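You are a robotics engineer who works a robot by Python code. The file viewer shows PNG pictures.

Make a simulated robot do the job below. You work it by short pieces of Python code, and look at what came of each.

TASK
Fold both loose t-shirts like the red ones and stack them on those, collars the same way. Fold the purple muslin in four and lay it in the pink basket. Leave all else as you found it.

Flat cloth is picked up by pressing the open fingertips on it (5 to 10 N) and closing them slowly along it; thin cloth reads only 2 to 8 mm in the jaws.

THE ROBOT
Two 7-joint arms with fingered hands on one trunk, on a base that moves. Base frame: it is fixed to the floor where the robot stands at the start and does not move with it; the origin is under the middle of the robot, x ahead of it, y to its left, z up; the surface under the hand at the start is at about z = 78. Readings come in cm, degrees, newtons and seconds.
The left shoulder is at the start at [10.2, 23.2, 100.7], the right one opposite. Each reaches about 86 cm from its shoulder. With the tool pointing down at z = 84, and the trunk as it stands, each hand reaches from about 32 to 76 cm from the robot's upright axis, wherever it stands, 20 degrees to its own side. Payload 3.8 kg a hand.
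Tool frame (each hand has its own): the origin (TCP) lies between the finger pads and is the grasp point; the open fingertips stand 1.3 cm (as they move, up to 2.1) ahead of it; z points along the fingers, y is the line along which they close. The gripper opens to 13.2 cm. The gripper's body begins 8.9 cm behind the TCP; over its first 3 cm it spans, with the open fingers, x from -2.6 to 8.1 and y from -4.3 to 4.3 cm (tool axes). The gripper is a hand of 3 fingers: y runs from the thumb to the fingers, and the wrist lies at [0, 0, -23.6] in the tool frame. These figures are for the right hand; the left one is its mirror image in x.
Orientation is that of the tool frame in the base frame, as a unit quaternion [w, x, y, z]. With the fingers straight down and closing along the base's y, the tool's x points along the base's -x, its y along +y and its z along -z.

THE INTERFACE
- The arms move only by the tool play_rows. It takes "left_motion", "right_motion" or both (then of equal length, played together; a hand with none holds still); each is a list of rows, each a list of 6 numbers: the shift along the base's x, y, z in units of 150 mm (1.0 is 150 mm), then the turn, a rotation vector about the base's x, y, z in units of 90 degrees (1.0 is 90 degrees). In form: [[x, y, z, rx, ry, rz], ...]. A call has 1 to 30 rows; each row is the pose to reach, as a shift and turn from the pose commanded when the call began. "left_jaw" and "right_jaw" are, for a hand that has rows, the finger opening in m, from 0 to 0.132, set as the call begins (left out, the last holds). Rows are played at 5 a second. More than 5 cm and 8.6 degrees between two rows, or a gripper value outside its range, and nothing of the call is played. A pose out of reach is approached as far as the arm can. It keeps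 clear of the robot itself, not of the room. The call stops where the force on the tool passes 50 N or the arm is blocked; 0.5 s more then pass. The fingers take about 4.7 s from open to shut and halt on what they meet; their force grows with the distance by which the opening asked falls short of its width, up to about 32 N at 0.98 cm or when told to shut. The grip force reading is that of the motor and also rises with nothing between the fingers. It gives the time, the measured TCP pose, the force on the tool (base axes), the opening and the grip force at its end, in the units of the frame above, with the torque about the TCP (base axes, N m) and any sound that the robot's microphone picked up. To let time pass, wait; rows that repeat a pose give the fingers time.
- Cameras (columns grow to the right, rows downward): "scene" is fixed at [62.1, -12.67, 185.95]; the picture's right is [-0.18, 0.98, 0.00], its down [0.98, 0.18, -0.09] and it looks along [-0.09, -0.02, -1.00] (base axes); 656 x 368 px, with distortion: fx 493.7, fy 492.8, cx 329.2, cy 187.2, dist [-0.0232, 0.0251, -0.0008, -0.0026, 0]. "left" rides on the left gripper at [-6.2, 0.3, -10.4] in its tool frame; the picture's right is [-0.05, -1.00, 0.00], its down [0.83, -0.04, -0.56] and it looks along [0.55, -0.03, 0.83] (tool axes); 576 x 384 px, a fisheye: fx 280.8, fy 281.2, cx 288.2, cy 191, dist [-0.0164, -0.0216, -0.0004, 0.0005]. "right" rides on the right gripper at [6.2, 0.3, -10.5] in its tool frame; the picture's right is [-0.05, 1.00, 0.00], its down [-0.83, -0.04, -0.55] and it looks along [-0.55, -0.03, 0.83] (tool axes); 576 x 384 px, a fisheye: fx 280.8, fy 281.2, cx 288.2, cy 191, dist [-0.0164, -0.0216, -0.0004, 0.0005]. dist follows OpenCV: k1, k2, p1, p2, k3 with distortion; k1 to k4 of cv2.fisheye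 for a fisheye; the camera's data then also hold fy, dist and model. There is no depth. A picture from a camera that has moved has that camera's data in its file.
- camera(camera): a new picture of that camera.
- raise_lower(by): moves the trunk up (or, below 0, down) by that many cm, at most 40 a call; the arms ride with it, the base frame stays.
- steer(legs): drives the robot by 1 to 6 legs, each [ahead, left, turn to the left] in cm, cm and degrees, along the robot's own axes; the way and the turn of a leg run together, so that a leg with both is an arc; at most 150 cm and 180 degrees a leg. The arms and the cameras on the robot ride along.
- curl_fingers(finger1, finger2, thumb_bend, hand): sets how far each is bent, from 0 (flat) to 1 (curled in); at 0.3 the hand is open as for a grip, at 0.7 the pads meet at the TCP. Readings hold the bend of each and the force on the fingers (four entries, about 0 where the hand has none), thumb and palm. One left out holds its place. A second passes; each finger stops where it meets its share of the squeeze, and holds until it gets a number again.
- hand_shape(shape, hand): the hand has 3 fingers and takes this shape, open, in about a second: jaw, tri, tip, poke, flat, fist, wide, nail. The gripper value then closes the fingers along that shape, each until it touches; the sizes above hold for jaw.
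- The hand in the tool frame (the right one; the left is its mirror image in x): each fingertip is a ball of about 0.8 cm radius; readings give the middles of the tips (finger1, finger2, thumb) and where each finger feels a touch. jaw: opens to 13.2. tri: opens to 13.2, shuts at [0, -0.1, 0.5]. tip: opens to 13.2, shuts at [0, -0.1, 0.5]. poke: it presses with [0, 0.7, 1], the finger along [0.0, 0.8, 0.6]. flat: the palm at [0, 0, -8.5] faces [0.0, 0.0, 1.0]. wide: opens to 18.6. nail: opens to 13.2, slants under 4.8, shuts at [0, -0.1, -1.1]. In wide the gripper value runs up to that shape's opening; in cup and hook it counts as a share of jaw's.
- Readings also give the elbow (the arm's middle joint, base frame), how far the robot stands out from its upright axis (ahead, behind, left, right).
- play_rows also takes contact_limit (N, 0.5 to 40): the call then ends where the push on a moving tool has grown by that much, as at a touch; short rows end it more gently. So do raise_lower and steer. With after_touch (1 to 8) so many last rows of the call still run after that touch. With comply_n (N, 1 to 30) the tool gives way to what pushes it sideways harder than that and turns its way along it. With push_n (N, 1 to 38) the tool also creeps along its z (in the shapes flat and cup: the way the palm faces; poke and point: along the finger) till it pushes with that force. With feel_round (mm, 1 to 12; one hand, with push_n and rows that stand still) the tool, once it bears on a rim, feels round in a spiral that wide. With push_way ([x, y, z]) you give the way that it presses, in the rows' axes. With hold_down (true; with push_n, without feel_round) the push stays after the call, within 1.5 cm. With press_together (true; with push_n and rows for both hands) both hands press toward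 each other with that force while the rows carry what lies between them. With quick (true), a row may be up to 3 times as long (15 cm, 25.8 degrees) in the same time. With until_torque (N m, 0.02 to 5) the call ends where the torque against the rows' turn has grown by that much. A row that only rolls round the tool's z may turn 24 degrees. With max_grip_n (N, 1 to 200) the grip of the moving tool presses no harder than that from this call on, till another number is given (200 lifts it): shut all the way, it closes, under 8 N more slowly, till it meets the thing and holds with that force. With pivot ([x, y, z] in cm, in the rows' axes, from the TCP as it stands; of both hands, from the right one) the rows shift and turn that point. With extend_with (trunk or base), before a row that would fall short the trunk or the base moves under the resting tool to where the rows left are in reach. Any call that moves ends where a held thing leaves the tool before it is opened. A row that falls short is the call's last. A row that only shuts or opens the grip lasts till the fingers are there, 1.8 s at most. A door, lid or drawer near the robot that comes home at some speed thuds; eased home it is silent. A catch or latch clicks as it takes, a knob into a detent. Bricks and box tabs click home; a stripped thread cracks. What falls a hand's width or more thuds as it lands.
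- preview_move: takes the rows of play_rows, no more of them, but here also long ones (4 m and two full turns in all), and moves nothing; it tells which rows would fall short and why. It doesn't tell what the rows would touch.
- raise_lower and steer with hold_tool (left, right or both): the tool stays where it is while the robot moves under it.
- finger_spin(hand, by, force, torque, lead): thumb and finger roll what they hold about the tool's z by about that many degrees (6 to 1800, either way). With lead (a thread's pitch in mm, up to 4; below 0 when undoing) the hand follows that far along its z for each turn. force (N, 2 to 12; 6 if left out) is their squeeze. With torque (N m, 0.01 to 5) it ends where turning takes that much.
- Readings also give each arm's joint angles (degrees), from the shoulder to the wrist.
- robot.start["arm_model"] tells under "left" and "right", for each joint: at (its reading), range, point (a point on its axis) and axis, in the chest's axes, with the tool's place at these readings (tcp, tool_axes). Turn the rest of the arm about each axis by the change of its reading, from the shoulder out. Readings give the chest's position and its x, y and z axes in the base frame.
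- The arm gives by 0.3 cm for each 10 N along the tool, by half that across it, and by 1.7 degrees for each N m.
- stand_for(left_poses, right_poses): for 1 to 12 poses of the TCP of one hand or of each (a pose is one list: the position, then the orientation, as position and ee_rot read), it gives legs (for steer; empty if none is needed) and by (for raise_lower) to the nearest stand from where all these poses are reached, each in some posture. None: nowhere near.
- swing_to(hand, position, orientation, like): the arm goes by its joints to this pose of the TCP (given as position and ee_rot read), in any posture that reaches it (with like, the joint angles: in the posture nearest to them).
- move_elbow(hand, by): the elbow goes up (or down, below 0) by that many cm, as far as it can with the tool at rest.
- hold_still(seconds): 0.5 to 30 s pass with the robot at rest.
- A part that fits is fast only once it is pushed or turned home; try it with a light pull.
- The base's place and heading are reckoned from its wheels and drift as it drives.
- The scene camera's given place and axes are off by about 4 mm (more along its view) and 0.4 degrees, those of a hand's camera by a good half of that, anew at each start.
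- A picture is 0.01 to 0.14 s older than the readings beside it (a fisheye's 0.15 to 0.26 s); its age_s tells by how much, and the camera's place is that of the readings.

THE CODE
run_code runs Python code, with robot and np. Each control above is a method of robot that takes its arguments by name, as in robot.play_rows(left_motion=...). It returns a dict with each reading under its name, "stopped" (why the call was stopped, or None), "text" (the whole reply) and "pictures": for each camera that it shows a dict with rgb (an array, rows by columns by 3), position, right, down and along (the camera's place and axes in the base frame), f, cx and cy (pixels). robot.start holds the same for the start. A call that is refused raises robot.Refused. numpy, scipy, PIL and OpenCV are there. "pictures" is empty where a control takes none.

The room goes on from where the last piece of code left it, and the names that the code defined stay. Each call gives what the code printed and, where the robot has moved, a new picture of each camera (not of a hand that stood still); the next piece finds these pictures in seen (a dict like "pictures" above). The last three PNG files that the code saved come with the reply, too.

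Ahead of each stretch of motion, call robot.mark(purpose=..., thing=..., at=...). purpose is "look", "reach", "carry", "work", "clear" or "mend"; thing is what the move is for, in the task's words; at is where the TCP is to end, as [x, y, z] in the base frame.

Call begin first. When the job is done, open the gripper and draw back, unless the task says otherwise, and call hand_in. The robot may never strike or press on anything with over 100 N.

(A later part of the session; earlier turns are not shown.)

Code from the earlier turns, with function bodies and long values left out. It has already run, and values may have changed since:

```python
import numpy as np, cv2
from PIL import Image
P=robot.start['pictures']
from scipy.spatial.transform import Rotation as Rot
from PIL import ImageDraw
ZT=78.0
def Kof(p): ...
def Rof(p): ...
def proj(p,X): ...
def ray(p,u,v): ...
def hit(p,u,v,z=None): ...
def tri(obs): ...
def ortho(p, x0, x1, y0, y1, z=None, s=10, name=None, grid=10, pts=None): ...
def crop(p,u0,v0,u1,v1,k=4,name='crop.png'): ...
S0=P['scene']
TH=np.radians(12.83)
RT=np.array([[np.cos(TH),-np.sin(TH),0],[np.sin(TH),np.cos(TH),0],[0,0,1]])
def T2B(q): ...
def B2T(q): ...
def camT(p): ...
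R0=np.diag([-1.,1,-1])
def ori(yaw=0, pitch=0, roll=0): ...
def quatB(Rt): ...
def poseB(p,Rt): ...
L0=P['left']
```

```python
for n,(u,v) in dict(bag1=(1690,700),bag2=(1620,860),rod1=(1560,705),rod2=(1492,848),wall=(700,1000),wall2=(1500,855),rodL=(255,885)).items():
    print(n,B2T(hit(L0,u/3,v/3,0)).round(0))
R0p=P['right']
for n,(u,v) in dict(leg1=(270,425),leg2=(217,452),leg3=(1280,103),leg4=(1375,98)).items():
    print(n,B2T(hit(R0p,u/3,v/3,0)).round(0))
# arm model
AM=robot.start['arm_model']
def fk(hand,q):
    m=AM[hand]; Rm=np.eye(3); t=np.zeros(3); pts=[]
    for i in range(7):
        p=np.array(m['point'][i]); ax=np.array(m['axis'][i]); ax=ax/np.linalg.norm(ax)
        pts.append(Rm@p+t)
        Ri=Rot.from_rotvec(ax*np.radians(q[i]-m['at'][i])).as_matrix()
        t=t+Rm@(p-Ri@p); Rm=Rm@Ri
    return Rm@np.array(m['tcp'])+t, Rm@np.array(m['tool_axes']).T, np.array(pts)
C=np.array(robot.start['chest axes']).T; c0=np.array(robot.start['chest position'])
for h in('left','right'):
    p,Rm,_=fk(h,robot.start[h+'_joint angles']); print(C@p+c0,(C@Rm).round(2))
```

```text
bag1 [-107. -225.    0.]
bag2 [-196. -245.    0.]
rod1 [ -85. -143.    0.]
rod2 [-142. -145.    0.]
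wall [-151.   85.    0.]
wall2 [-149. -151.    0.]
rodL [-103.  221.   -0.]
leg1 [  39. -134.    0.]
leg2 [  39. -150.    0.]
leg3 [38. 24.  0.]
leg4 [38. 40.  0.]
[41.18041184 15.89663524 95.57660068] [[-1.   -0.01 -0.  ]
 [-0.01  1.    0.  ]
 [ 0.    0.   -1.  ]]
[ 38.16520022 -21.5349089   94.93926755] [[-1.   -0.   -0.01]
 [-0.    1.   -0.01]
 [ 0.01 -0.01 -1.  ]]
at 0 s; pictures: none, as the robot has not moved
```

```python
ST={'r':robot.start}
def keep(r):
    if 'left_position' in r: ST['r']=r
    return r
def pos(h): return B2T(ST['r'][h+'_position'])
def rot(h):
    w,x,y,z=ST['r'][h+'_ee_rot']; return RT.T@Rot.from_quat([x,y,z,w]).as_matrix()
def base():
    x,y,hd=ST['r']['robot x, y, heading']; return np.r_[B2T([x,y,0])[:2],hd-np.degrees(TH)]
def show(r=None,hands=('left','right')):
    r=r or ST['r']
    print('t',r.get('time_s'),'stopped:',r['stopped'],'base',base().round(1),'chest',np.round(r['chest position'],1))
    for h in hands:
        print(' ',h,pos(h).round(2),'z-axis',rot(h)[:,2].round(2),'y-axis',rot(h)[:,1].round(2),'F',B2T(r[h+'_wrist_force']).round(1),'open',r[h+'_opening'],'grip',r[h+'_gripper_force'],'q',r[h+'_joint angles'],'elb',B2T(r[h+'_elbow']).round(0))
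def leg_to(a,b,hd=0):
    a0,b0,h0=base(); t=np.radians(hd-h0); c,s=np.cos(np.radians(h0)),np.sin(np.radians(h0))
    d=np.array([[c,s],[-s,c]])@np.array([a-a0,b-b0])
    if abs(t)>1e-4:
        V=np.array([[np.sin(t),-(1-np.cos(t))],[1-np.cos(t),np.sin(t)]])/t; d=np.linalg.solve(V,d)
    return [float(d[0]),float(d[1]),float(np.degrees(t))]
def mark(purpose,thing,p): robot.mark(purpose=purpose,thing=thing,at=[float(x) for x in T2B(p)])
lg=leg_to(16,-73); print(lg)
mark('reach','orange t-shirt',[57,-57,95.5])
r=keep(robot.steer(legs=[lg])); show(); print(r['text'])
```

```text
[24.09953314666998, -70.69638755114988, 12.73]
t 6.8 stopped: None base [ 15.7 -73.2  -0.6] chest [ 37.  -66.9  99.6]
  left [ 56.99 -57.86  95.58] z-axis [ 0.  0. -1.] y-axis [-0.  1.  0.] F [ 0.2 -0.2  0.2] open 13.19 grip 0.0 q [142.6, 76.3, -76.0, 118.6, -60.0, 97.9, -13.4] elb [ 48. -30. 114.]
  right [ 53.62 -95.27  94.91] z-axis [-0.   -0.01 -1.  ] y-axis [ 0.01  1.   -0.01] F [-0.   0.3 -0.3] open 13.19 grip 0.0 q [145.3, 88.8, -79.5, 126.5, 122.1, -97.8, -19.0] elb [  42. -122.  113.]
time_s: 6.8
left_position: [68.42, -43.76, 95.58]
left_ee_rot: [0.0, -0.112, 0.994, 0.002]
left_wrist_force: [0.2, -0.2, 0.2]
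left_ft_torque: [0.02, 0.03, 0.0]
left_opening: 13.19
left_gripper_force: 0.0
left_shape: jaw
left_bend: [0.3, 0.3, 0.3]
left_finger forces: [0.0, 0.0, 0.0, 0.1, 0.0, 0.2]
left_fingertips: [[-1.19, 7.47, 0.54], [1.23, 7.46, 0.52], [-0.03, -7.52, 0.43]]
left_joint angles: [142.6, 76.3, -76.0, 118.6, -60.0, 97.9, -13.4]
left_elbow: [53.2, -18.69, 113.79]
right_position: [73.44, -80.98, 94.91]
right_ee_rot: [-0.002, -0.109, 0.994, -0.004]
right_wrist_force: [-0.1, 0.3, -0.3]
right_ft_torque: [-0.04, -0.01, 0.0]
right_opening: 13.19
right_gripper_force: 0.0
right_shape: jaw
right_bend: [0.3, 0.3, 0.3]
right_finger forces: [0.0, 0.0, 0.0, 0.1, 0.0, 0.0]
right_fingertips: [[1.19, 7.4, 0.54], [-1.16, 7.42, 0.55], [-0.04, -7.43, 0.37]]
right_joint angles: [145.3, 88.8, -79.5, 126.5, 122.1, -97.8, -19.0]
right_elbow: [67.69, -109.7, 113.2]
trunk travel left (down, up): [-29.3, 18.8]
robot x, y, heading: [31.58, -67.86, 12.2]
stands out: [50.0, 29.0, 50.0, 55.0]
chest position: [37.05, -66.89, 99.56]
chest axes: [[0.8202, 0.1791, -0.5433], [-0.2136, 0.9769, -0.0003], [0.5307, 0.1163, 0.8395]]
at 7 s; pictures: scene, right, left
```

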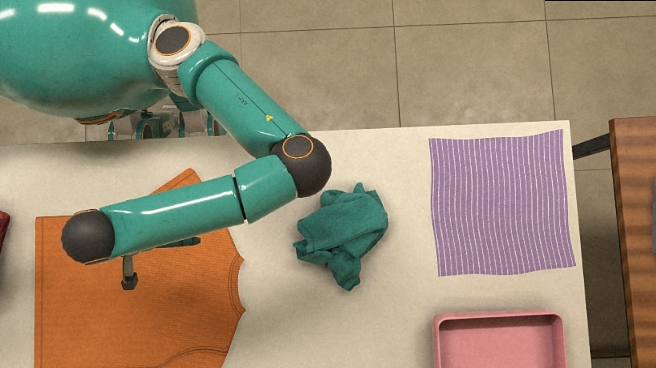

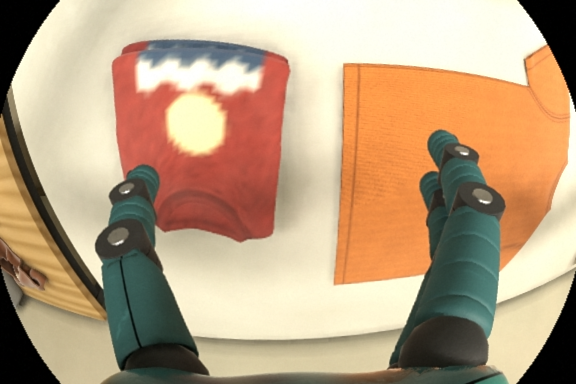

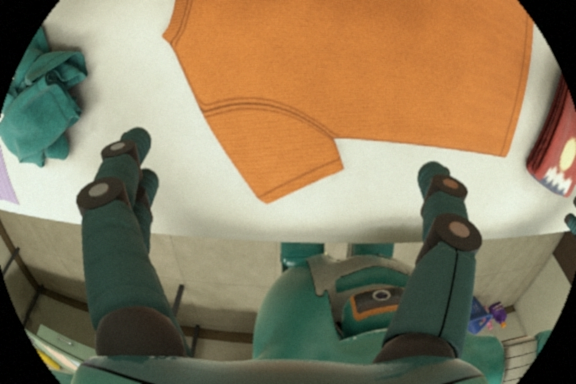

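```python
S1,R1,L1=[camT(seen[k]) for k in('scene','right','left')]
ortho(R1,40,110,-135,-50,z=78.3,s=12,name='o_right.png',grid=5)
ortho(L1,30,75,-110,-20,z=78.3,s=14,name='o_left.png',grid=5)
crop(R1,90,20,310,260,5,'c.png')
print('sun',tri([(R1,197,123),(L1,567,153)]).round(1), tri([(R1,197,123),(camT(P['right']),44.5,295)]).round(1))
print('hem corner',tri([(R1,344,63.5),(L1,510,156)]).round(1))
print('cuff a',tri([(R1,524,58),(L1,343,168)]).round(1))
```

```text
sun [  55.8 -104.6   79.8] [  55.9 -103.9   81.3]
hem corner [ 51.6 -89.9  77.7]
cuff a [ 47.4 -64.8  77.2]
at 7 s; pictures: o_right.png, o_left.png, c.png
```

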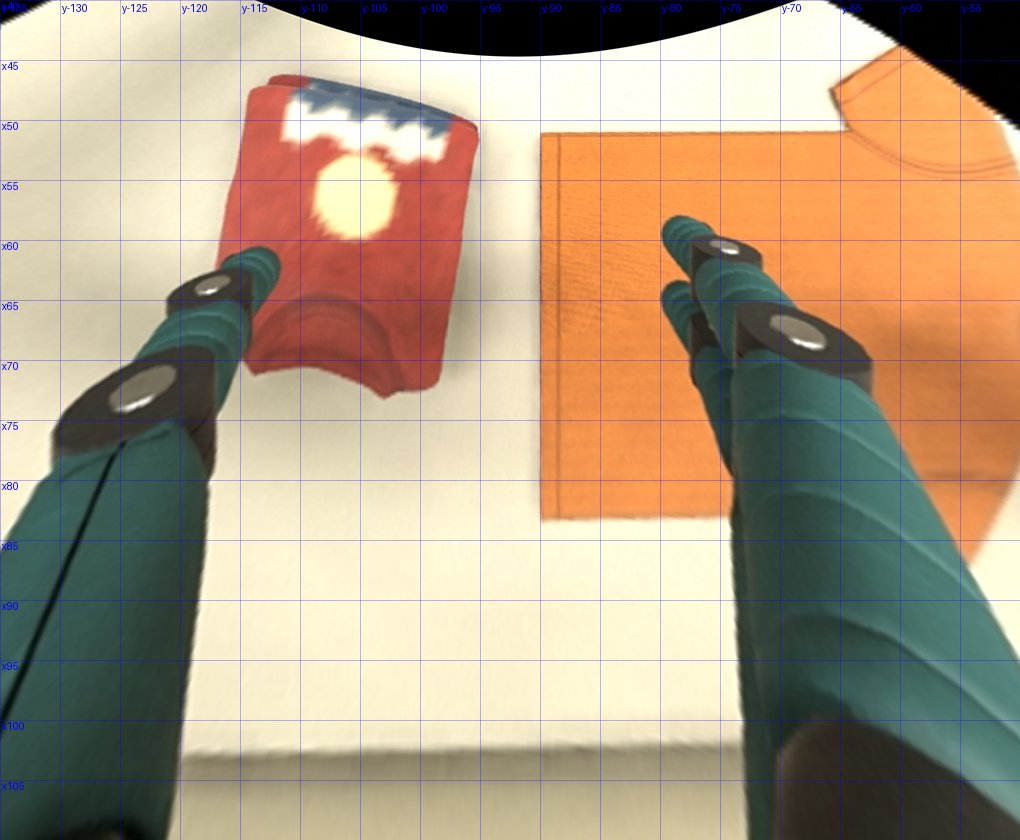

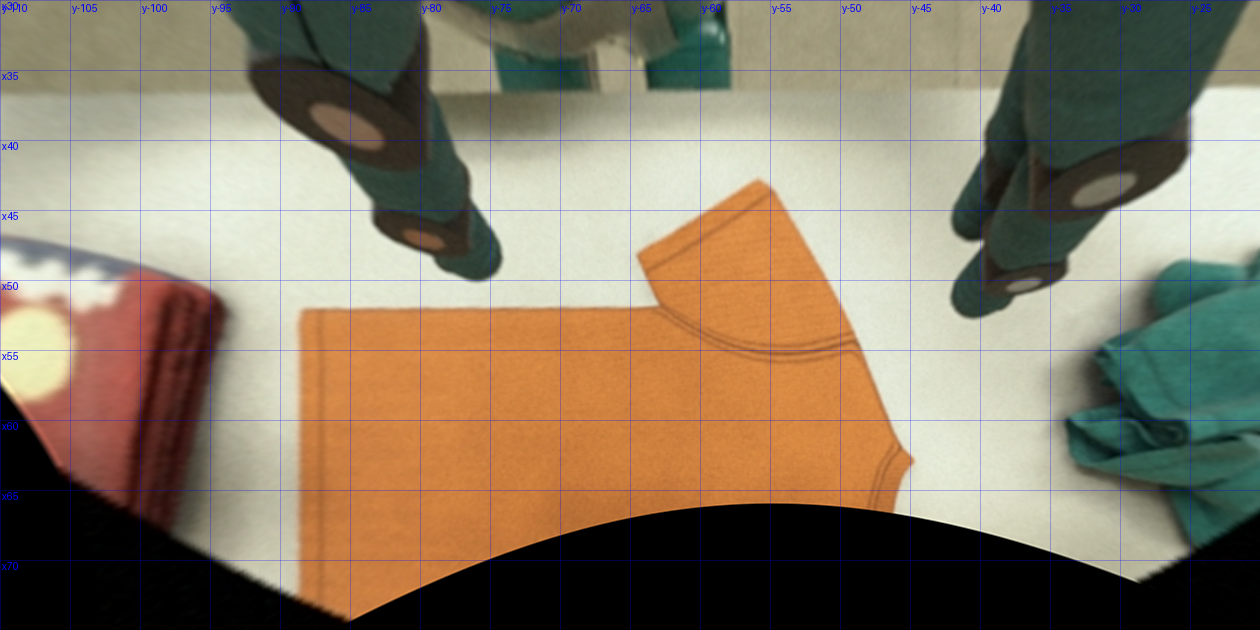

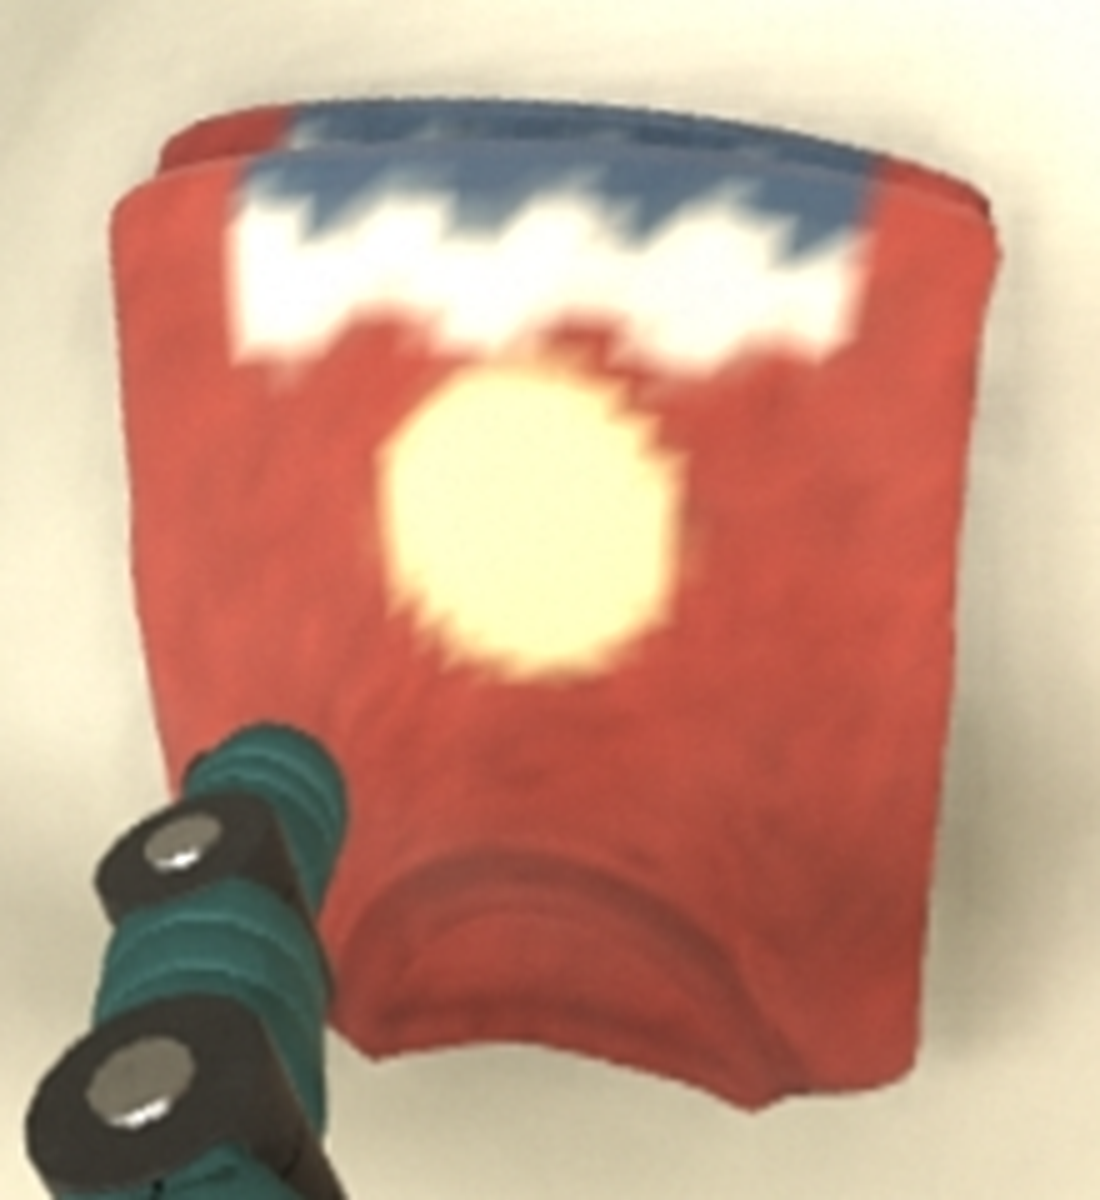

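```python
from scipy.interpolate import PchipInterpolator, CubicSpline
from scipy.spatial.transform import Slerp
def path(h,wps,N=400,spline='pchip'):
    # wps: list of (pos,R or None) in table frame, start pose prepended
    Ps=[pos(h)]; Rs=[rot(h)]
    for w in wps:
        Ps.append(np.array(w[0],float)); Rs.append(Rs[-1] if w[1] is None else w[1])
    return np.array(Ps),Rot.from_matrix(np.array(Rs))
def plan(L=None,R=None,v=3.5,w=7.0,n=None,ease=True,hold=0):
    hs={k:path(k,x) for k,x in(('left',L),('right',R)) if x is not None}
    m=len(next(iter(hs.values()))[0])
    seg=np.zeros(m-1)
    for Ps,Rs in hs.values():
        assert len(Ps)==m
        d=np.linalg.norm(np.diff(Ps,axis=0),axis=1)/v; an=np.degrees((Rs[1:]*Rs[:-1].inv()).magnitude())/w
        seg=np.maximum(seg,np.maximum(d,an))
    seg=np.maximum(seg,1e-3); t=np.r_[0,np.cumsum(seg)]
    nn=n or int(np.ceil(t[-1]*(1.15 if ease else 1)))+(1 if ease else 0)
    while True:
        u=np.arange(1,nn+1)/nn
        if ease and nn>=4:
            wt=np.ones(nn); wt[0]=wt[-1]=.45; 
            if nn>=7: wt[1]=wt[-2]=.8
            u=np.cumsum(wt)/wt.sum()
        tt=np.clip(u*t[-1],0,t[-1]); out={}; ok=True
        for h,(Ps,Rs) in hs.items():
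            p=PchipInterpolator(t,Ps)(tt) if m>2 else Ps[0]+np.outer(u,Ps[1]-Ps[0])
            r=Slerp(t,Rs)(tt)
            dp=np.linalg.norm(np.diff(np.vstack([Ps[:1],p]),axis=0),axis=1).max()
            ra=Rot.concatenate([Rs[:1],r]); da=np.degrees((ra[1:]*ra[:-1].inv()).magnitude()).max()
            if dp>4.85 or da>8.4: ok=False
            out[h]=(p,r)
        if ok: break
        nn+=1
    return out
def torows(h,p,r):
    p0,r0=pos(h),Rot.from_matrix(rot(h))
    return np.hstack([(p-p0)@RT.T/15,np.degrees((r*r0.inv()).as_rotvec())@RT.T/90]).tolist()
def preview(L=None,R=None,**kw):
    o=plan(L,R,**kw); a={}
    for h,(p,r) in o.items():
        k=np.unique(np.linspace(0,len(p)-1,min(30,len(p))).round().astype(int))
        a[h+'_motion']=torows(h,p[k],r[k])
    x=robot.preview_move(**a); print(len(p),'rows;',x['text']); return x
def go(L=None,R=None,lj=None,rj=None,v=3.5,w=7.0,n=None,ease=True,hold=0,quiet=False,**kw):
    o=plan(L,R,v,w,n,ease); nn=len(next(iter(o.values()))[0])
    chunks=np.array_split(np.arange(nn),int(np.ceil((nn+hold)/30)))
    for i,k in enumerate(chunks):
        a={}
        for h,(p,r) in o.items():
            rows=torows(h,p[k],r[k])
            if i==len(chunks)-1: rows+= [rows[-1]]*hold
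            a[h+'_motion']=rows
        if i==0:
            if lj is not None: a['left_jaw']=lj/100
            if rj is not None: a['right_jaw']=rj/100
        r=keep(robot.play_rows(**a,**kw))
        if r['stopped']: break
    if not quiet or r['stopped']: show(hands=list(o))
    return r
for n_,(u,v) in dict(hem=(510,156),cuffa=(343,168),tip=(266,204),pit=(333,137),sh=(204,116)).items(): print(n_,hit(L1,u,v,77.5).round(1))
for n_,(u,v) in dict(hem=(344,63.5),hem2=(334,284.5)).items(): print(n_,hit(R1,u,v,77.5).round(1))
preview(L=[([50,-58,88],ori(-60)),([45.6,-58,81],ori(-90))],R=[([54,-90,88],ori(-60)),([54,-87.5,81],ori(-90))])
preview(L=[([45.6,-58,81],ori(-90)),([59,-58,92],ori(-90)),([74,-58,80],ori(-90)),([86,-58,80],ori(-90)),([89,-58,80],ori(-90)),([91,-58,80],ori(-90))],v=2)
```

```text
hem [ 52.  -90.4  77.5]
cuffa [ 47.8 -64.7  77.5]
tip [ 42.1 -55.8  77.5]
pit [ 51.6 -63.   77.5]
sh [ 53.5 -48.8  77.5]
hem [ 51.2 -89.7  77.5]
hem2 [ 84.4 -89.7  77.5]
16 rows; left hand would fall short: row 13, 14, 15, 16 (row 13: joint 4 at its end (1 is at the shoulder); short by 0.7 cm and 2.0 degrees; another posture of the arm reaches the last pose; with extend_with the robot looks for a place from which the rows are in reach)
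left fingertips at the last pose, as now bent (base frame): [[64.8, -46.0, 80.5], [64.3, -43.7, 80.5], [50.0, -48.1, 80.6]]
right fingertips at the last pose, as now bent (base frame): [[79.0, -70.5, 80.5], [79.6, -72.9, 80.5], [64.8, -75.0, 80.6]]
47 rows; left hand would fall short: row 6, 7, 8, 9, 10, 11, 12, 29, 30 (row 6: joint 4, 6 at its end (1 is at the shoulder); short by 1.3 cm and 6.0 degrees; no clear posture reaches the last pose from here; it does with the base 10.0 cm ahead and 0.0 to the left; it does with the tool turned by [7.0, -29.0, 0.0] degrees about the base axes; with extend_with the robot looks for a place from which the rows are in reach)
left fingertips at the last pose, as now bent (base frame): [[109.1, -35.9, 79.5], [108.6, -33.6, 79.5], [94.3, -38.0, 79.6]]
at 7 s; pictures: scene
```

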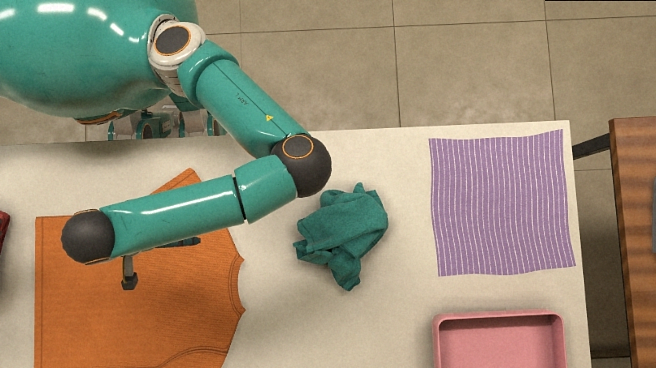

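```python
for p,yw,ro in (([46.6,-58,79.5],-60,0),([47,-58.5,79.5],-60,0),([47,-58.5,79.5],-90,0),([46.4,-58,79.5],-75,5),([47.5,-58.5,79.5],-60,0)):
    print(p,yw,ro)
    preview(L=[([50,-58,87],ori(yw*.8)),([p[0],p[1],83],ori(yw,0,ro)),(p,ori(yw,0,ro))])
```

```text
[46.6, -58, 79.5] -60 0
13 rows; left hand would fall short: row 11, 12, 13 (row 11: joint 4, 6 at its end (1 is at the shoulder); short by 1.9 cm and 4.0 degrees; another posture of the arm reaches the last pose; with extend_with the robot looks for a place from which the rows are in reach)
left fingertips at the last pose, as now bent (base frame): [[64.6, -42.1, 79.0], [62.9, -40.3, 79.0], [52.8, -51.3, 79.1]]
[47, -58.5, 79.5] -60 0
13 rows; left hand would fall short: row 11, 12, 13 (row 11: joint 4 at its end (1 is at the shoulder); short by 2.2 cm and 5.0 degrees; another posture of the arm reaches the last pose; with extend_with the robot looks for a place from which the rows are in reach)
left fingertips at the last pose, as now bent (base frame): [[65.1, -42.5, 79.0], [63.4, -40.7, 79.0], [53.3, -51.7, 79.1]]
[47, -58.5, 79.5] -90 0
17 rows; left hand would fall short: row 15, 16, 17 (row 15: joint 4, 6 at its end (1 is at the shoulder); short by 1.5 cm and 5.0 degrees; another posture of the arm reaches the last pose; with extend_with the robot looks for a place from which the rows are in reach)
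left fingertips at the last pose, as now bent (base frame): [[66.3, -46.2, 79.0], [65.8, -43.8, 79.0], [51.5, -48.3, 79.1]]
[46.4, -58, 79.5] -75 5
15 rows; left hand would fall short: row 13, 14, 15 (row 13: joint 4, 6 at its end (1 is at the shoulder); short by 1.5 cm and 4.0 degrees; another posture of the arm reaches the last pose; with extend_with the robot looks for a place from which the rows are in reach)
left fingertips at the last pose, as now bent (base frame): [[65.2, -43.9, 79.1], [64.1, -41.8, 79.3], [51.5, -49.7, 78.9]]
[47.5, -58.5, 79.5] -60 0
13 rows; left hand would fall short: row 11, 12, 13 (row 11: joint 4, 6 at its end (1 is at the shoulder); short by 0.7 cm and 1.0 degrees; another posture of the arm reaches the last pose; with extend_with the robot looks for a place from which the rows are in reach)
left fingertips at the last pose, as now bent (base frame): [[65.5, -42.4, 79.0], [63.9, -40.6, 79.0], [53.8, -51.6, 79.1]]
at 7 s; pictures: scene
```

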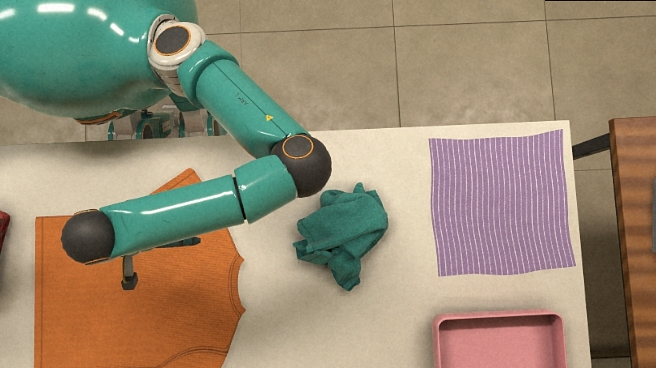

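```python
mark('reach','orange t-shirt',[57,-58,109.5])
r=keep(robot.raise_lower(by=14)); show(); print(r['chest axes'],r['trunk travel left (down, up)'],r['stands out'])
preview(L=[([50,-58,92],ori(-55)),([46.3,-57.8,84],ori(-65)),([46.3,-57.8,79.5],ori(-65))],R=[([54,-90,92],ori(-70)),([54,-87.5,84],ori(-90)),([54,-87.5,79.5],ori(-90))])
```

```text
t 9.1 stopped: None base [ 15.7 -73.2  -0.6] chest [ 33.5 -67.7 113.8]
  left [ 57.13 -57.96 109.42] z-axis [-0.  0. -1.] y-axis [0. 1. 0.] F [ 0.1 -0.4  0. ] open 13.19 grip 0.1 q [105.8, 63.5, -49.2, 110.9, -70.5, 111.3, -12.9] elb [ 48. -32. 121.]
  right [ 53.7  -95.34 108.81] z-axis [-0.01 -0.   -1.  ] y-axis [ 0.01  1.   -0.  ] F [-0.2  0.1  0.1] open 13.19 grip 0.1 q [100.7, 75.4, -45.3, 119.0, 113.7, -110.0, -17.1] elb [  43. -121.  121.]
[[0.9264, 0.2025, -0.3173], [-0.2135, 0.9769, 0.0], [0.31, 0.0677, 0.9483]] [-43.3, 4.8] [50.0, 28.0, 49.0, 54.0]
18 rows; every row is in reach
left fingertips at the last pose, as now bent (base frame): [[64.4, -42.5, 79.2], [62.9, -40.6, 79.2], [51.9, -50.7, 79.2]]
right fingertips at the last pose, as now bent (base frame): [[78.9, -70.5, 79.1], [79.5, -72.8, 79.1], [64.7, -75.0, 79.2]]
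at 9 s; pictures: scene, right, left
```

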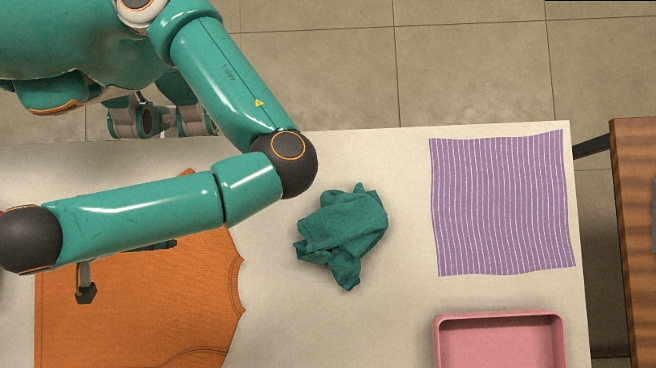

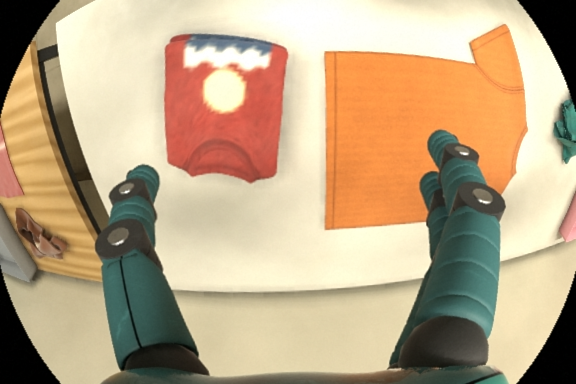

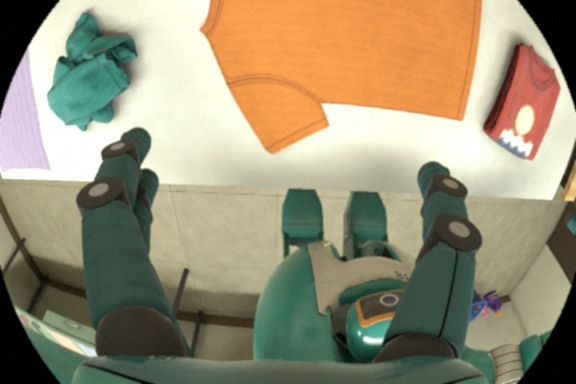

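```python
S2,R2,L2=[camT(seen[k]) for k in('scene','right','left')]
print('sun',tri([(R1,197,123),(R2,224.5,92),(L2,524.5,121)]).round(1))
print('neckL',tri([(R1,240.5,241.5),(R2,252,183)]).round(1),'neckR',tri([(R1,165,231),(R2,193,177)]).round(1))
ortho(R2,40,80,-125,-85,z=80.7,s=20,name='o_right.png',grid=5)
crop(L2,470,30,576,170,7,'c.png')
mark('reach','orange t-shirt',[46.3,-57.8,81.5])
r=go(L=[([49,-58,92],ori(-55)),([46.3,-57.8,85],ori(-65)),([46.3,-57.8,81.5],ori(-65))],R=[([54,-89.5,92],ori(-72)),([54.3,-87.3,85],ori(-90)),([54.3,-87.3,81.5],ori(-90))],lj=4,rj=4)
print(r['left_fingertips'],r['right_fingertips'])
```

```text
sun [  55.8 -104.6   80.1]
neckL [  71.3 -102.4   80.2] neckR [  69.7 -112.5   79.9]
t 12.9 stopped: None base [ 15.7 -73.2  -0.6] chest [ 33.4 -67.7 113.8]
  left [ 46.14 -57.76  81.58] z-axis [ 0.  0. -1.] y-axis [0.91 0.42 0.  ] F [ 0.1 -0.3  0. ] open 3.99 grip 0.0 q [78.0, 63.7, -73.0, 139.9, -108.3, 85.6, -60.5] elb [ 46. -28. 109.]
  right [ 54.2  -87.28  81.58] z-axis [-0.01 -0.   -1.  ] y-axis [ 1.   -0.   -0.01] F [ 0.1 -0.   0. ] open 4.03 grip 0.1 q [86.3, 58.3, -76.5, 122.0, 78.0, -81.7, 82.9] elb [  48. -116.  110.]
[[-1.22, 2.91, 0.5], [1.14, 2.85, 0.54], [-0.07, -2.9, 0.39]] [[1.17, 2.77, 0.47], [-1.2, 2.73, 0.51], [0.05, -2.85, 0.48]]
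at 13 s; pictures: scene, right, left, o_right.png, c.png
```

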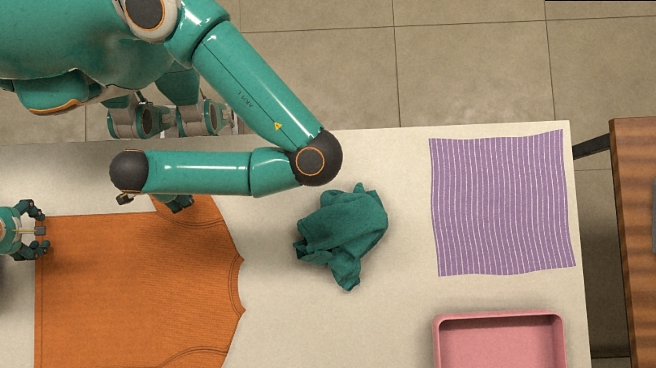

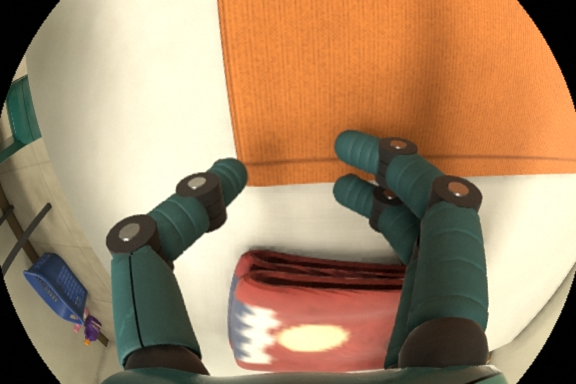

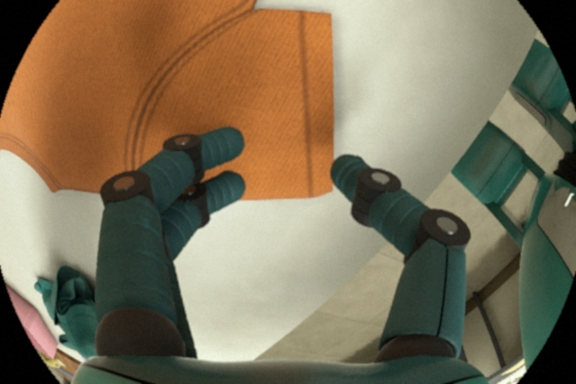

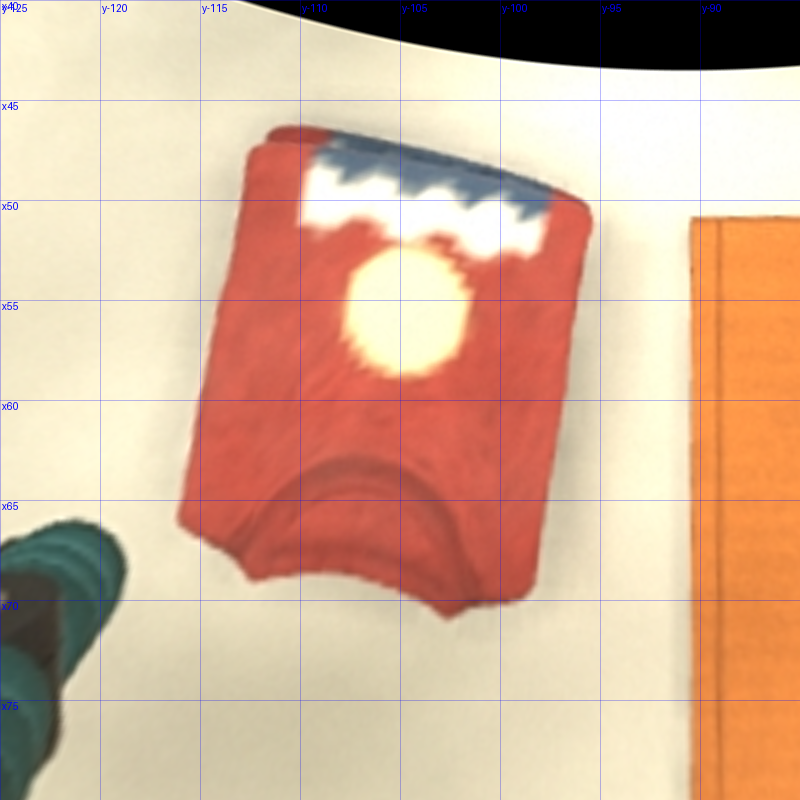

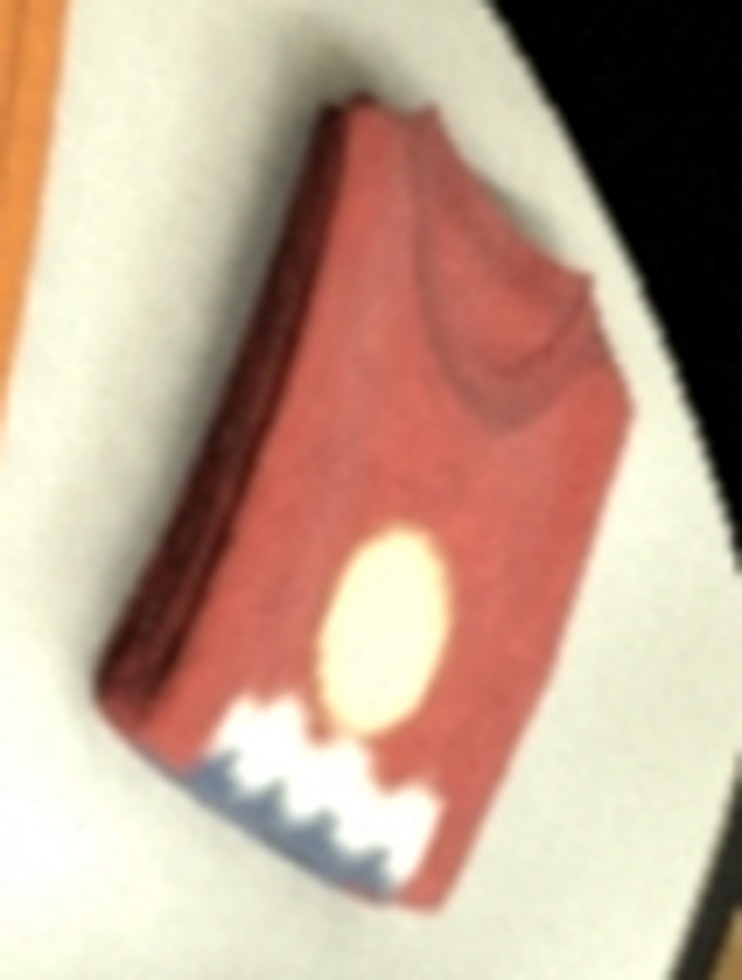

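```python
def tips(h): return pos(h)+np.array(ST['r'][h+'_fingertips'])@rot(h).T
def cams(): return {k:camT(v) for k,v in seen.items()}
def snap(k):
    r=robot.camera(camera=k); return camT(r['pictures'][k])
C_=cams()
ortho(C_['left'],36,62,-72,-44,z=77.6,s=28,name='o_left.png',grid=5,pts=tips('left'))
ortho(C_['right'],44,70,-100,-74,z=77.6,s=28,name='o_right.png',grid=5,pts=tips('right'))
crop(C_['right'],220,230,420,380,6,'c.png')
```

```text
at 13 s; pictures: o_left.png, o_right.png, c.png
```

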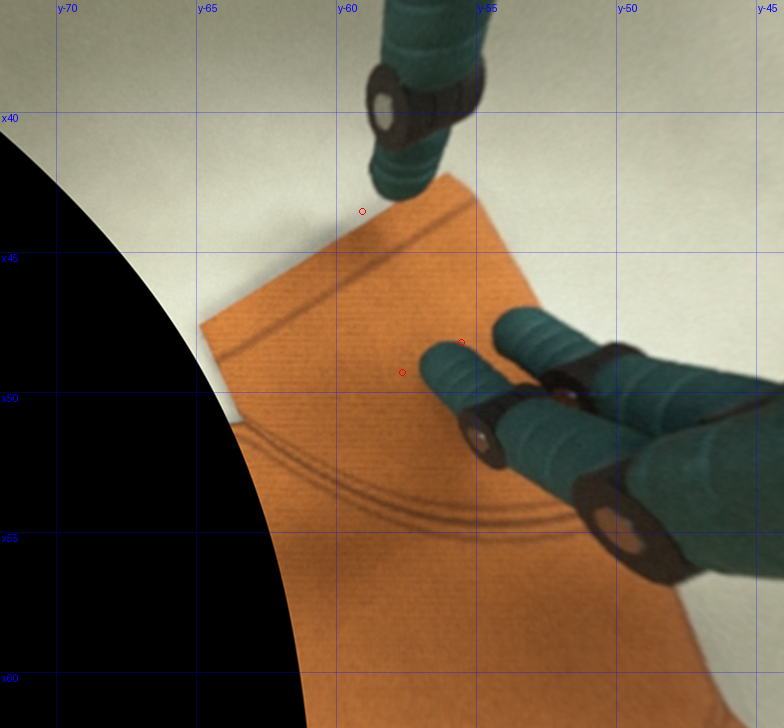

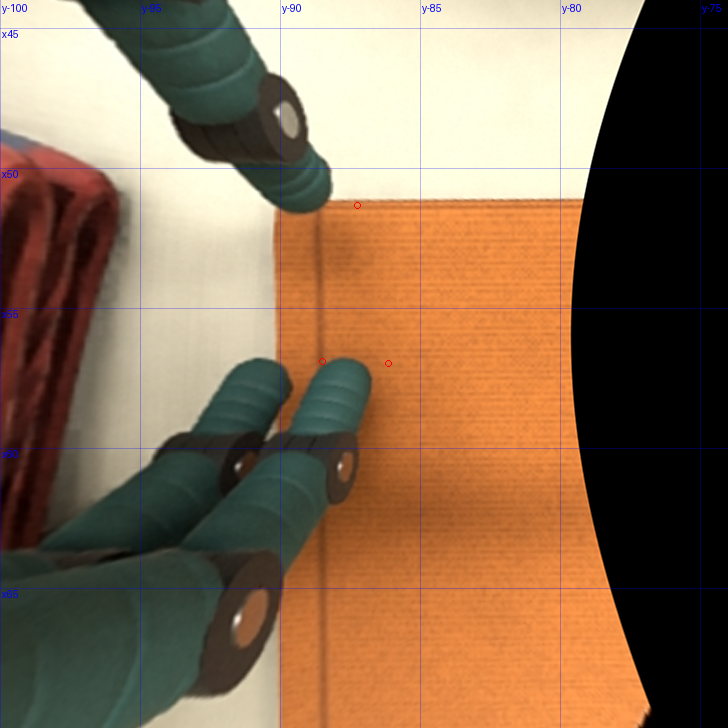

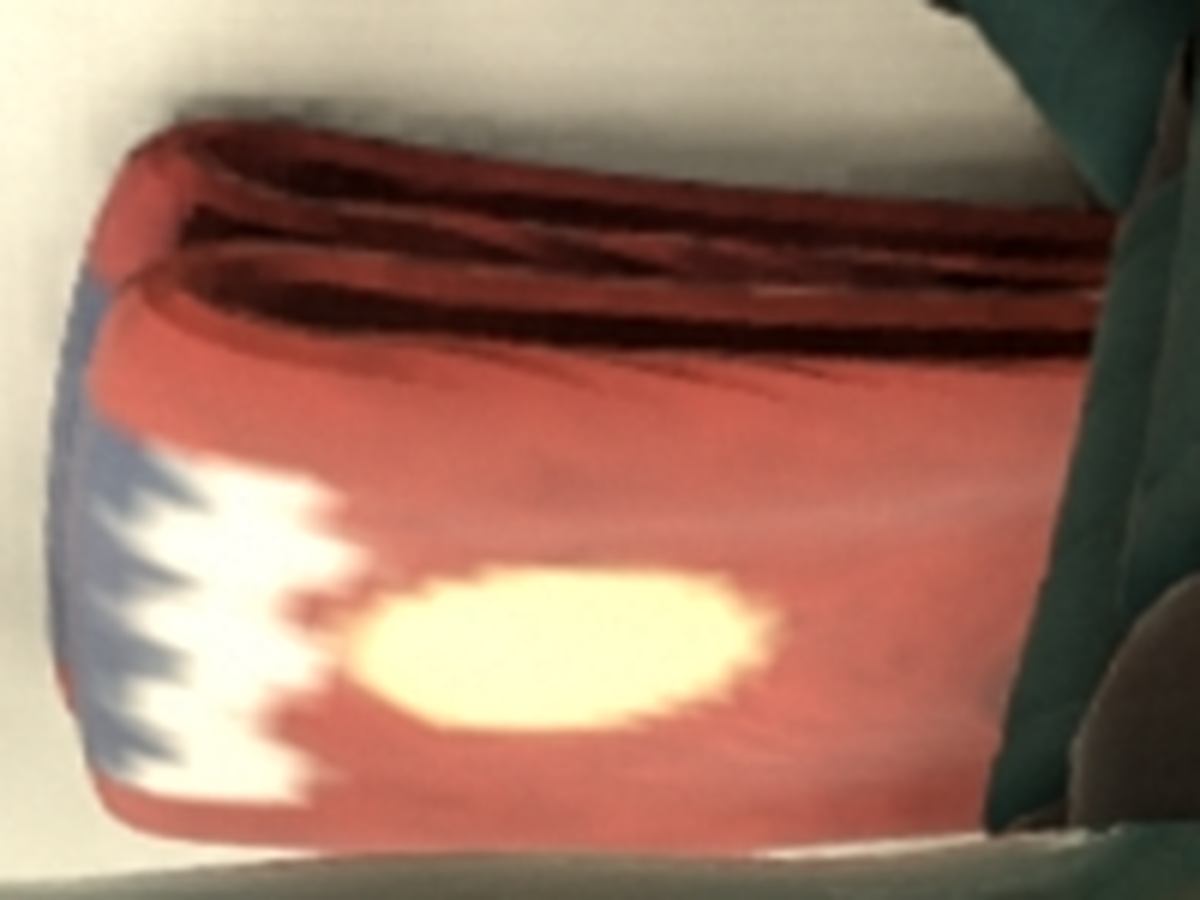

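```python
mark('reach','orange t-shirt',[45.8,-58,79])
r=go(L=[([45.85,-58.0,80.0],ori(-63))],R=[([53.05,-87.5,80.0],ori(-90))],lj=3.2,rj=3.2,n=3)
def still(hands=('left','right'),n=5,lj=None,rj=None,quiet=False,**kw):
    a={h+'_motion':[[0]*6]*n for h in hands}
    if lj is not None: a['left_jaw']=lj/100
    if rj is not None: a['right_jaw']=rj/100
    r=keep(robot.play_rows(**a,**kw))
    if not quiet: show(hands=hands)
    return r
r=still(n=7,push_n=7); print(r['text'])
```

```text
t 14.0 stopped: None base [ 15.7 -73.2  -0.6] chest [ 33.4 -67.7 113.8]
  left [ 45.91 -57.98  80.08] z-axis [ 0.   -0.01 -1.  ] y-axis [ 0.89  0.46 -0.  ] F [0.2 0.1 0.3] open 3.22 grip 0.0 q [75.9, 62.8, -74.0, 139.2, -111.3, 84.6, -58.6] elb [ 45. -28. 107.]
  right [ 53.07 -87.48  79.96] z-axis [ 0.  0. -1.] y-axis [ 1. -0.  0.] F [ 0.1  0.1 -0.2] open 3.11 grip 0.1 q [83.9, 58.6, -77.5, 124.0, 74.5, -80.2, 84.5] elb [  47. -116.  109.]
t 15.9 stopped: None base [ 15.7 -73.2  -0.6] chest [ 33.3 -67.8 113.7]
  left [ 45.81 -57.96  79.34] z-axis [ 0.01 -0.   -1.  ] y-axis [0.89 0.46 0.01] F [0.2 0.6 7.8] open 3.25 grip 0.0 q [75.0, 62.4, -74.8, 138.8, -113.2, 84.5, -58.6] elb [ 45. -28. 107.]
  right [ 53.1  -87.47  79.4 ] z-axis [ 0.01  0.   -1.  ] y-axis [ 1.   -0.    0.01] F [-0.8 -1.3  6.9] open 3.22 grip 0.2 q [83.4, 58.2, -77.9, 123.7, 73.4, -79.9, 84.6] elb [  47. -116.  109.]
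time_s: 15.9
left_position: [57.54, -46.34, 79.34]
left_ee_rot: [0.004, 0.423, 0.906, 0.001]
left_wrist_force: [0.1, 0.6, 7.8]
left_mean force: [0.34, 0.47, 4.22]
left_ft_torque: [0.09, -0.07, 0.0]
left_opening: 3.25
left_gripper_force: 0.0
left_shape: jaw
left_bend: [0.61, 0.61, 0.6]
left_finger forces: [0.1, 0.0, 0.0, 0.0, 0.2, 0.0]
left_fingertips: [[-1.18, 2.27, 0.5], [1.16, 2.42, 0.58], [-0.01, -2.49, 0.43]]
left_joint angles: [75.0, 62.4, -74.8, 138.8, -113.2, 84.5, -58.6]
left_elbow: [50.39, -17.49, 106.89]
right_position: [71.2, -73.49, 79.4]
right_ee_rot: [0.001, 0.624, 0.782, 0.005]
right_wrist_force: [-0.5, -1.4, 6.9]
right_mean force: [0.12, -0.71, 4.8]
right_ft_torque: [-0.01, -0.13, -0.02]
right_opening: 3.22
right_gripper_force: 0.2
right_shape: jaw
right_bend: [0.61, 0.61, 0.6]
right_finger forces: [0.0, 0.0, 0.0, 0.1, 0.0, 0.0]
right_fingertips: [[1.25, 2.35, 0.45], [-1.25, 2.31, 0.53], [0.03, -2.41, 0.4]]
right_joint angles: [83.4, 58.2, -77.9, 123.7, 73.4, -79.9, 84.6]
right_elbow: [72.0, -102.91, 108.91]
left joints allow a turn about the tool's z of: [120.0, -240.0]
right joints allow a turn about the tool's z of: [90.0, -260.0]
trunk travel left (down, up): [-43.3, 4.8]
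robot x, y, heading: [31.59, -67.87, 12.2]
stands out: [44.0, 28.0, 52.0, 49.0]
chest position: [33.34, -67.75, 113.74]
chest axes: [[0.9266, 0.2026, -0.3168], [-0.2135, 0.9769, 0.0001], [0.3095, 0.0676, 0.9485]]
at 16 s; pictures: scene, right, left
```

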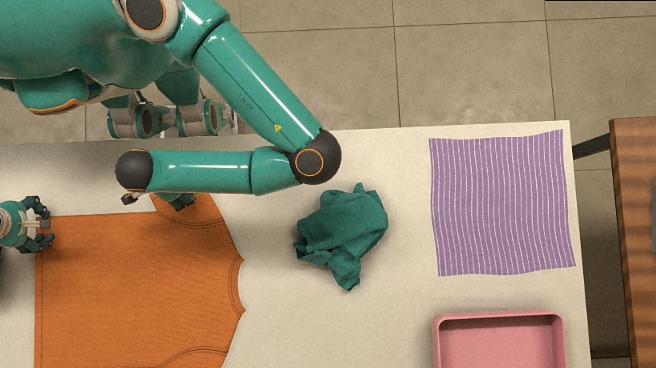

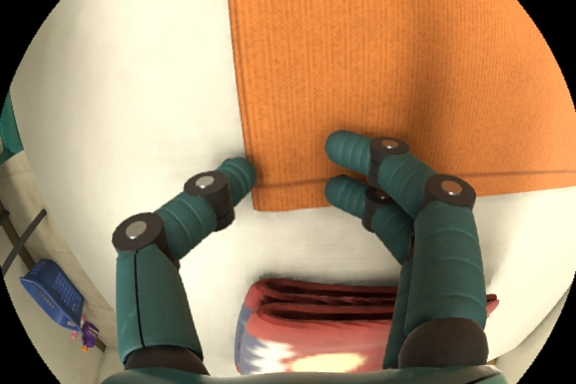

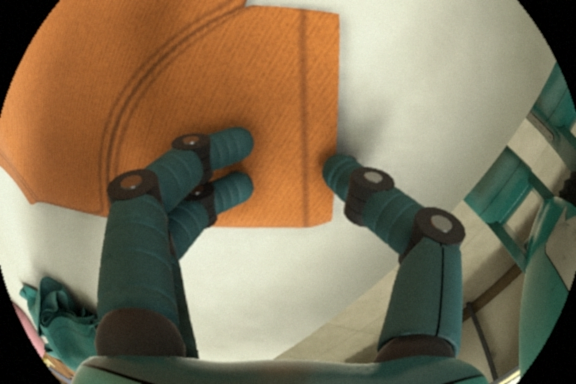

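```python
def pinch(shifts,n=6,extra=3,push=7,**kw):
    a={}
    for h,s in shifts.items():
        d=T2B(s)/15
        a[h+'_motion']=[list(d*min(1,(i+1)/n))+[0,0,0] for i in range(n+extra)]
        a[h+'_jaw']=0.0
    r=keep(robot.play_rows(**a,push_n=push,**kw)); show(hands=list(shifts))
    for h in shifts: print(h,r[h+'_fingertips'],r[h+'_finger forces'])
    return r
mark('work','orange t-shirt',[46.9,-57.4,79.3])
r=pinch({'left':1.2*rot('left')[:,1]*[1,1,0],'right':1.2*rot('right')[:,1]*[1,1,0]},n=5,extra=4)
```

```text
t 18.2 stopped: None base [ 15.7 -73.2  -0.6] chest [ 33.4 -67.7 113.7]
  left [ 47.02 -57.38  79.31] z-axis [ 0. -0. -1.] y-axis [0.89 0.45 0.  ] F [ 0.9 -0.2  5.9] open 0.0 grip 31.9 q [75.1, 63.5, -74.2, 137.0, -111.9, 83.4, -61.5] elb [ 45. -28. 107.]
  right [ 54.35 -87.46  79.47] z-axis [ 0.01  0.   -1.  ] y-axis [1.   0.   0.01] F [0.7 0.3 4.8] open 0.0 grip 32.0 q [83.8, 57.9, -77.4, 121.2, 74.4, -79.7, 82.4] elb [  48. -116.  109.]
left [[-1.12, 0.36, 0.47], [1.23, 0.47, 0.52], [0.01, -0.92, 0.35]] [0.1, 0.0, 0.0, 0.1, 0.1, 0.0]
right [[1.17, 0.51, 0.48], [-1.16, 0.47, 0.52], [-0.05, -0.51, 0.49]] [0.0, 0.0, 0.0, 0.0, 0.0, 0.0]
at 18 s; pictures: scene, right, left
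```

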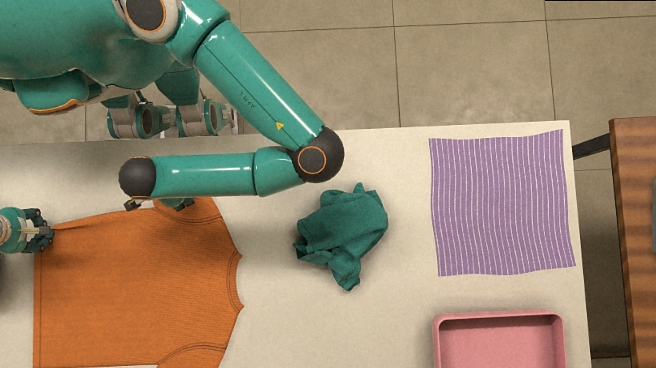

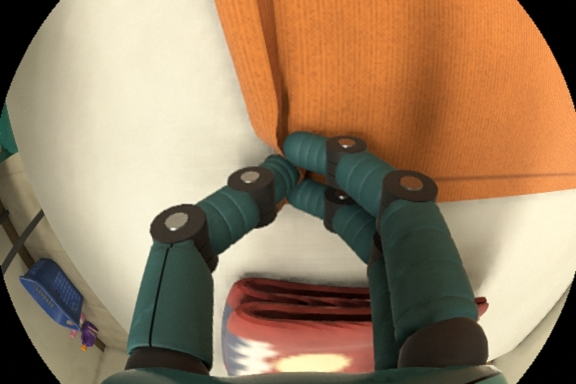

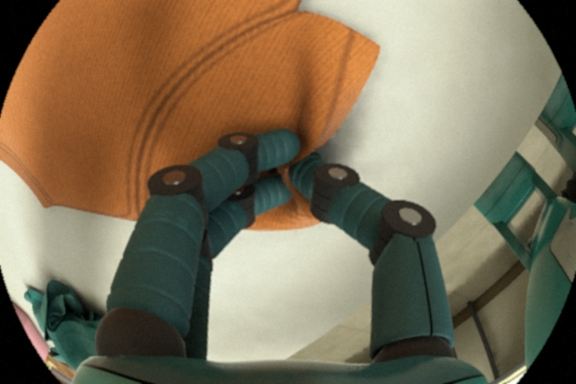

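```python
C_=cams()
ortho(C_['scene'],35,90,-100,-35,z=78.1,s=16,name='o_scene.png',grid=5)
crop(C_['right'],200,70,380,250,6,'c1.png');crop(C_['left'],220,70,400,250,6,'c2.png')
```

```text
at 18 s; pictures: o_scene.png, c1.png, c2.png
```

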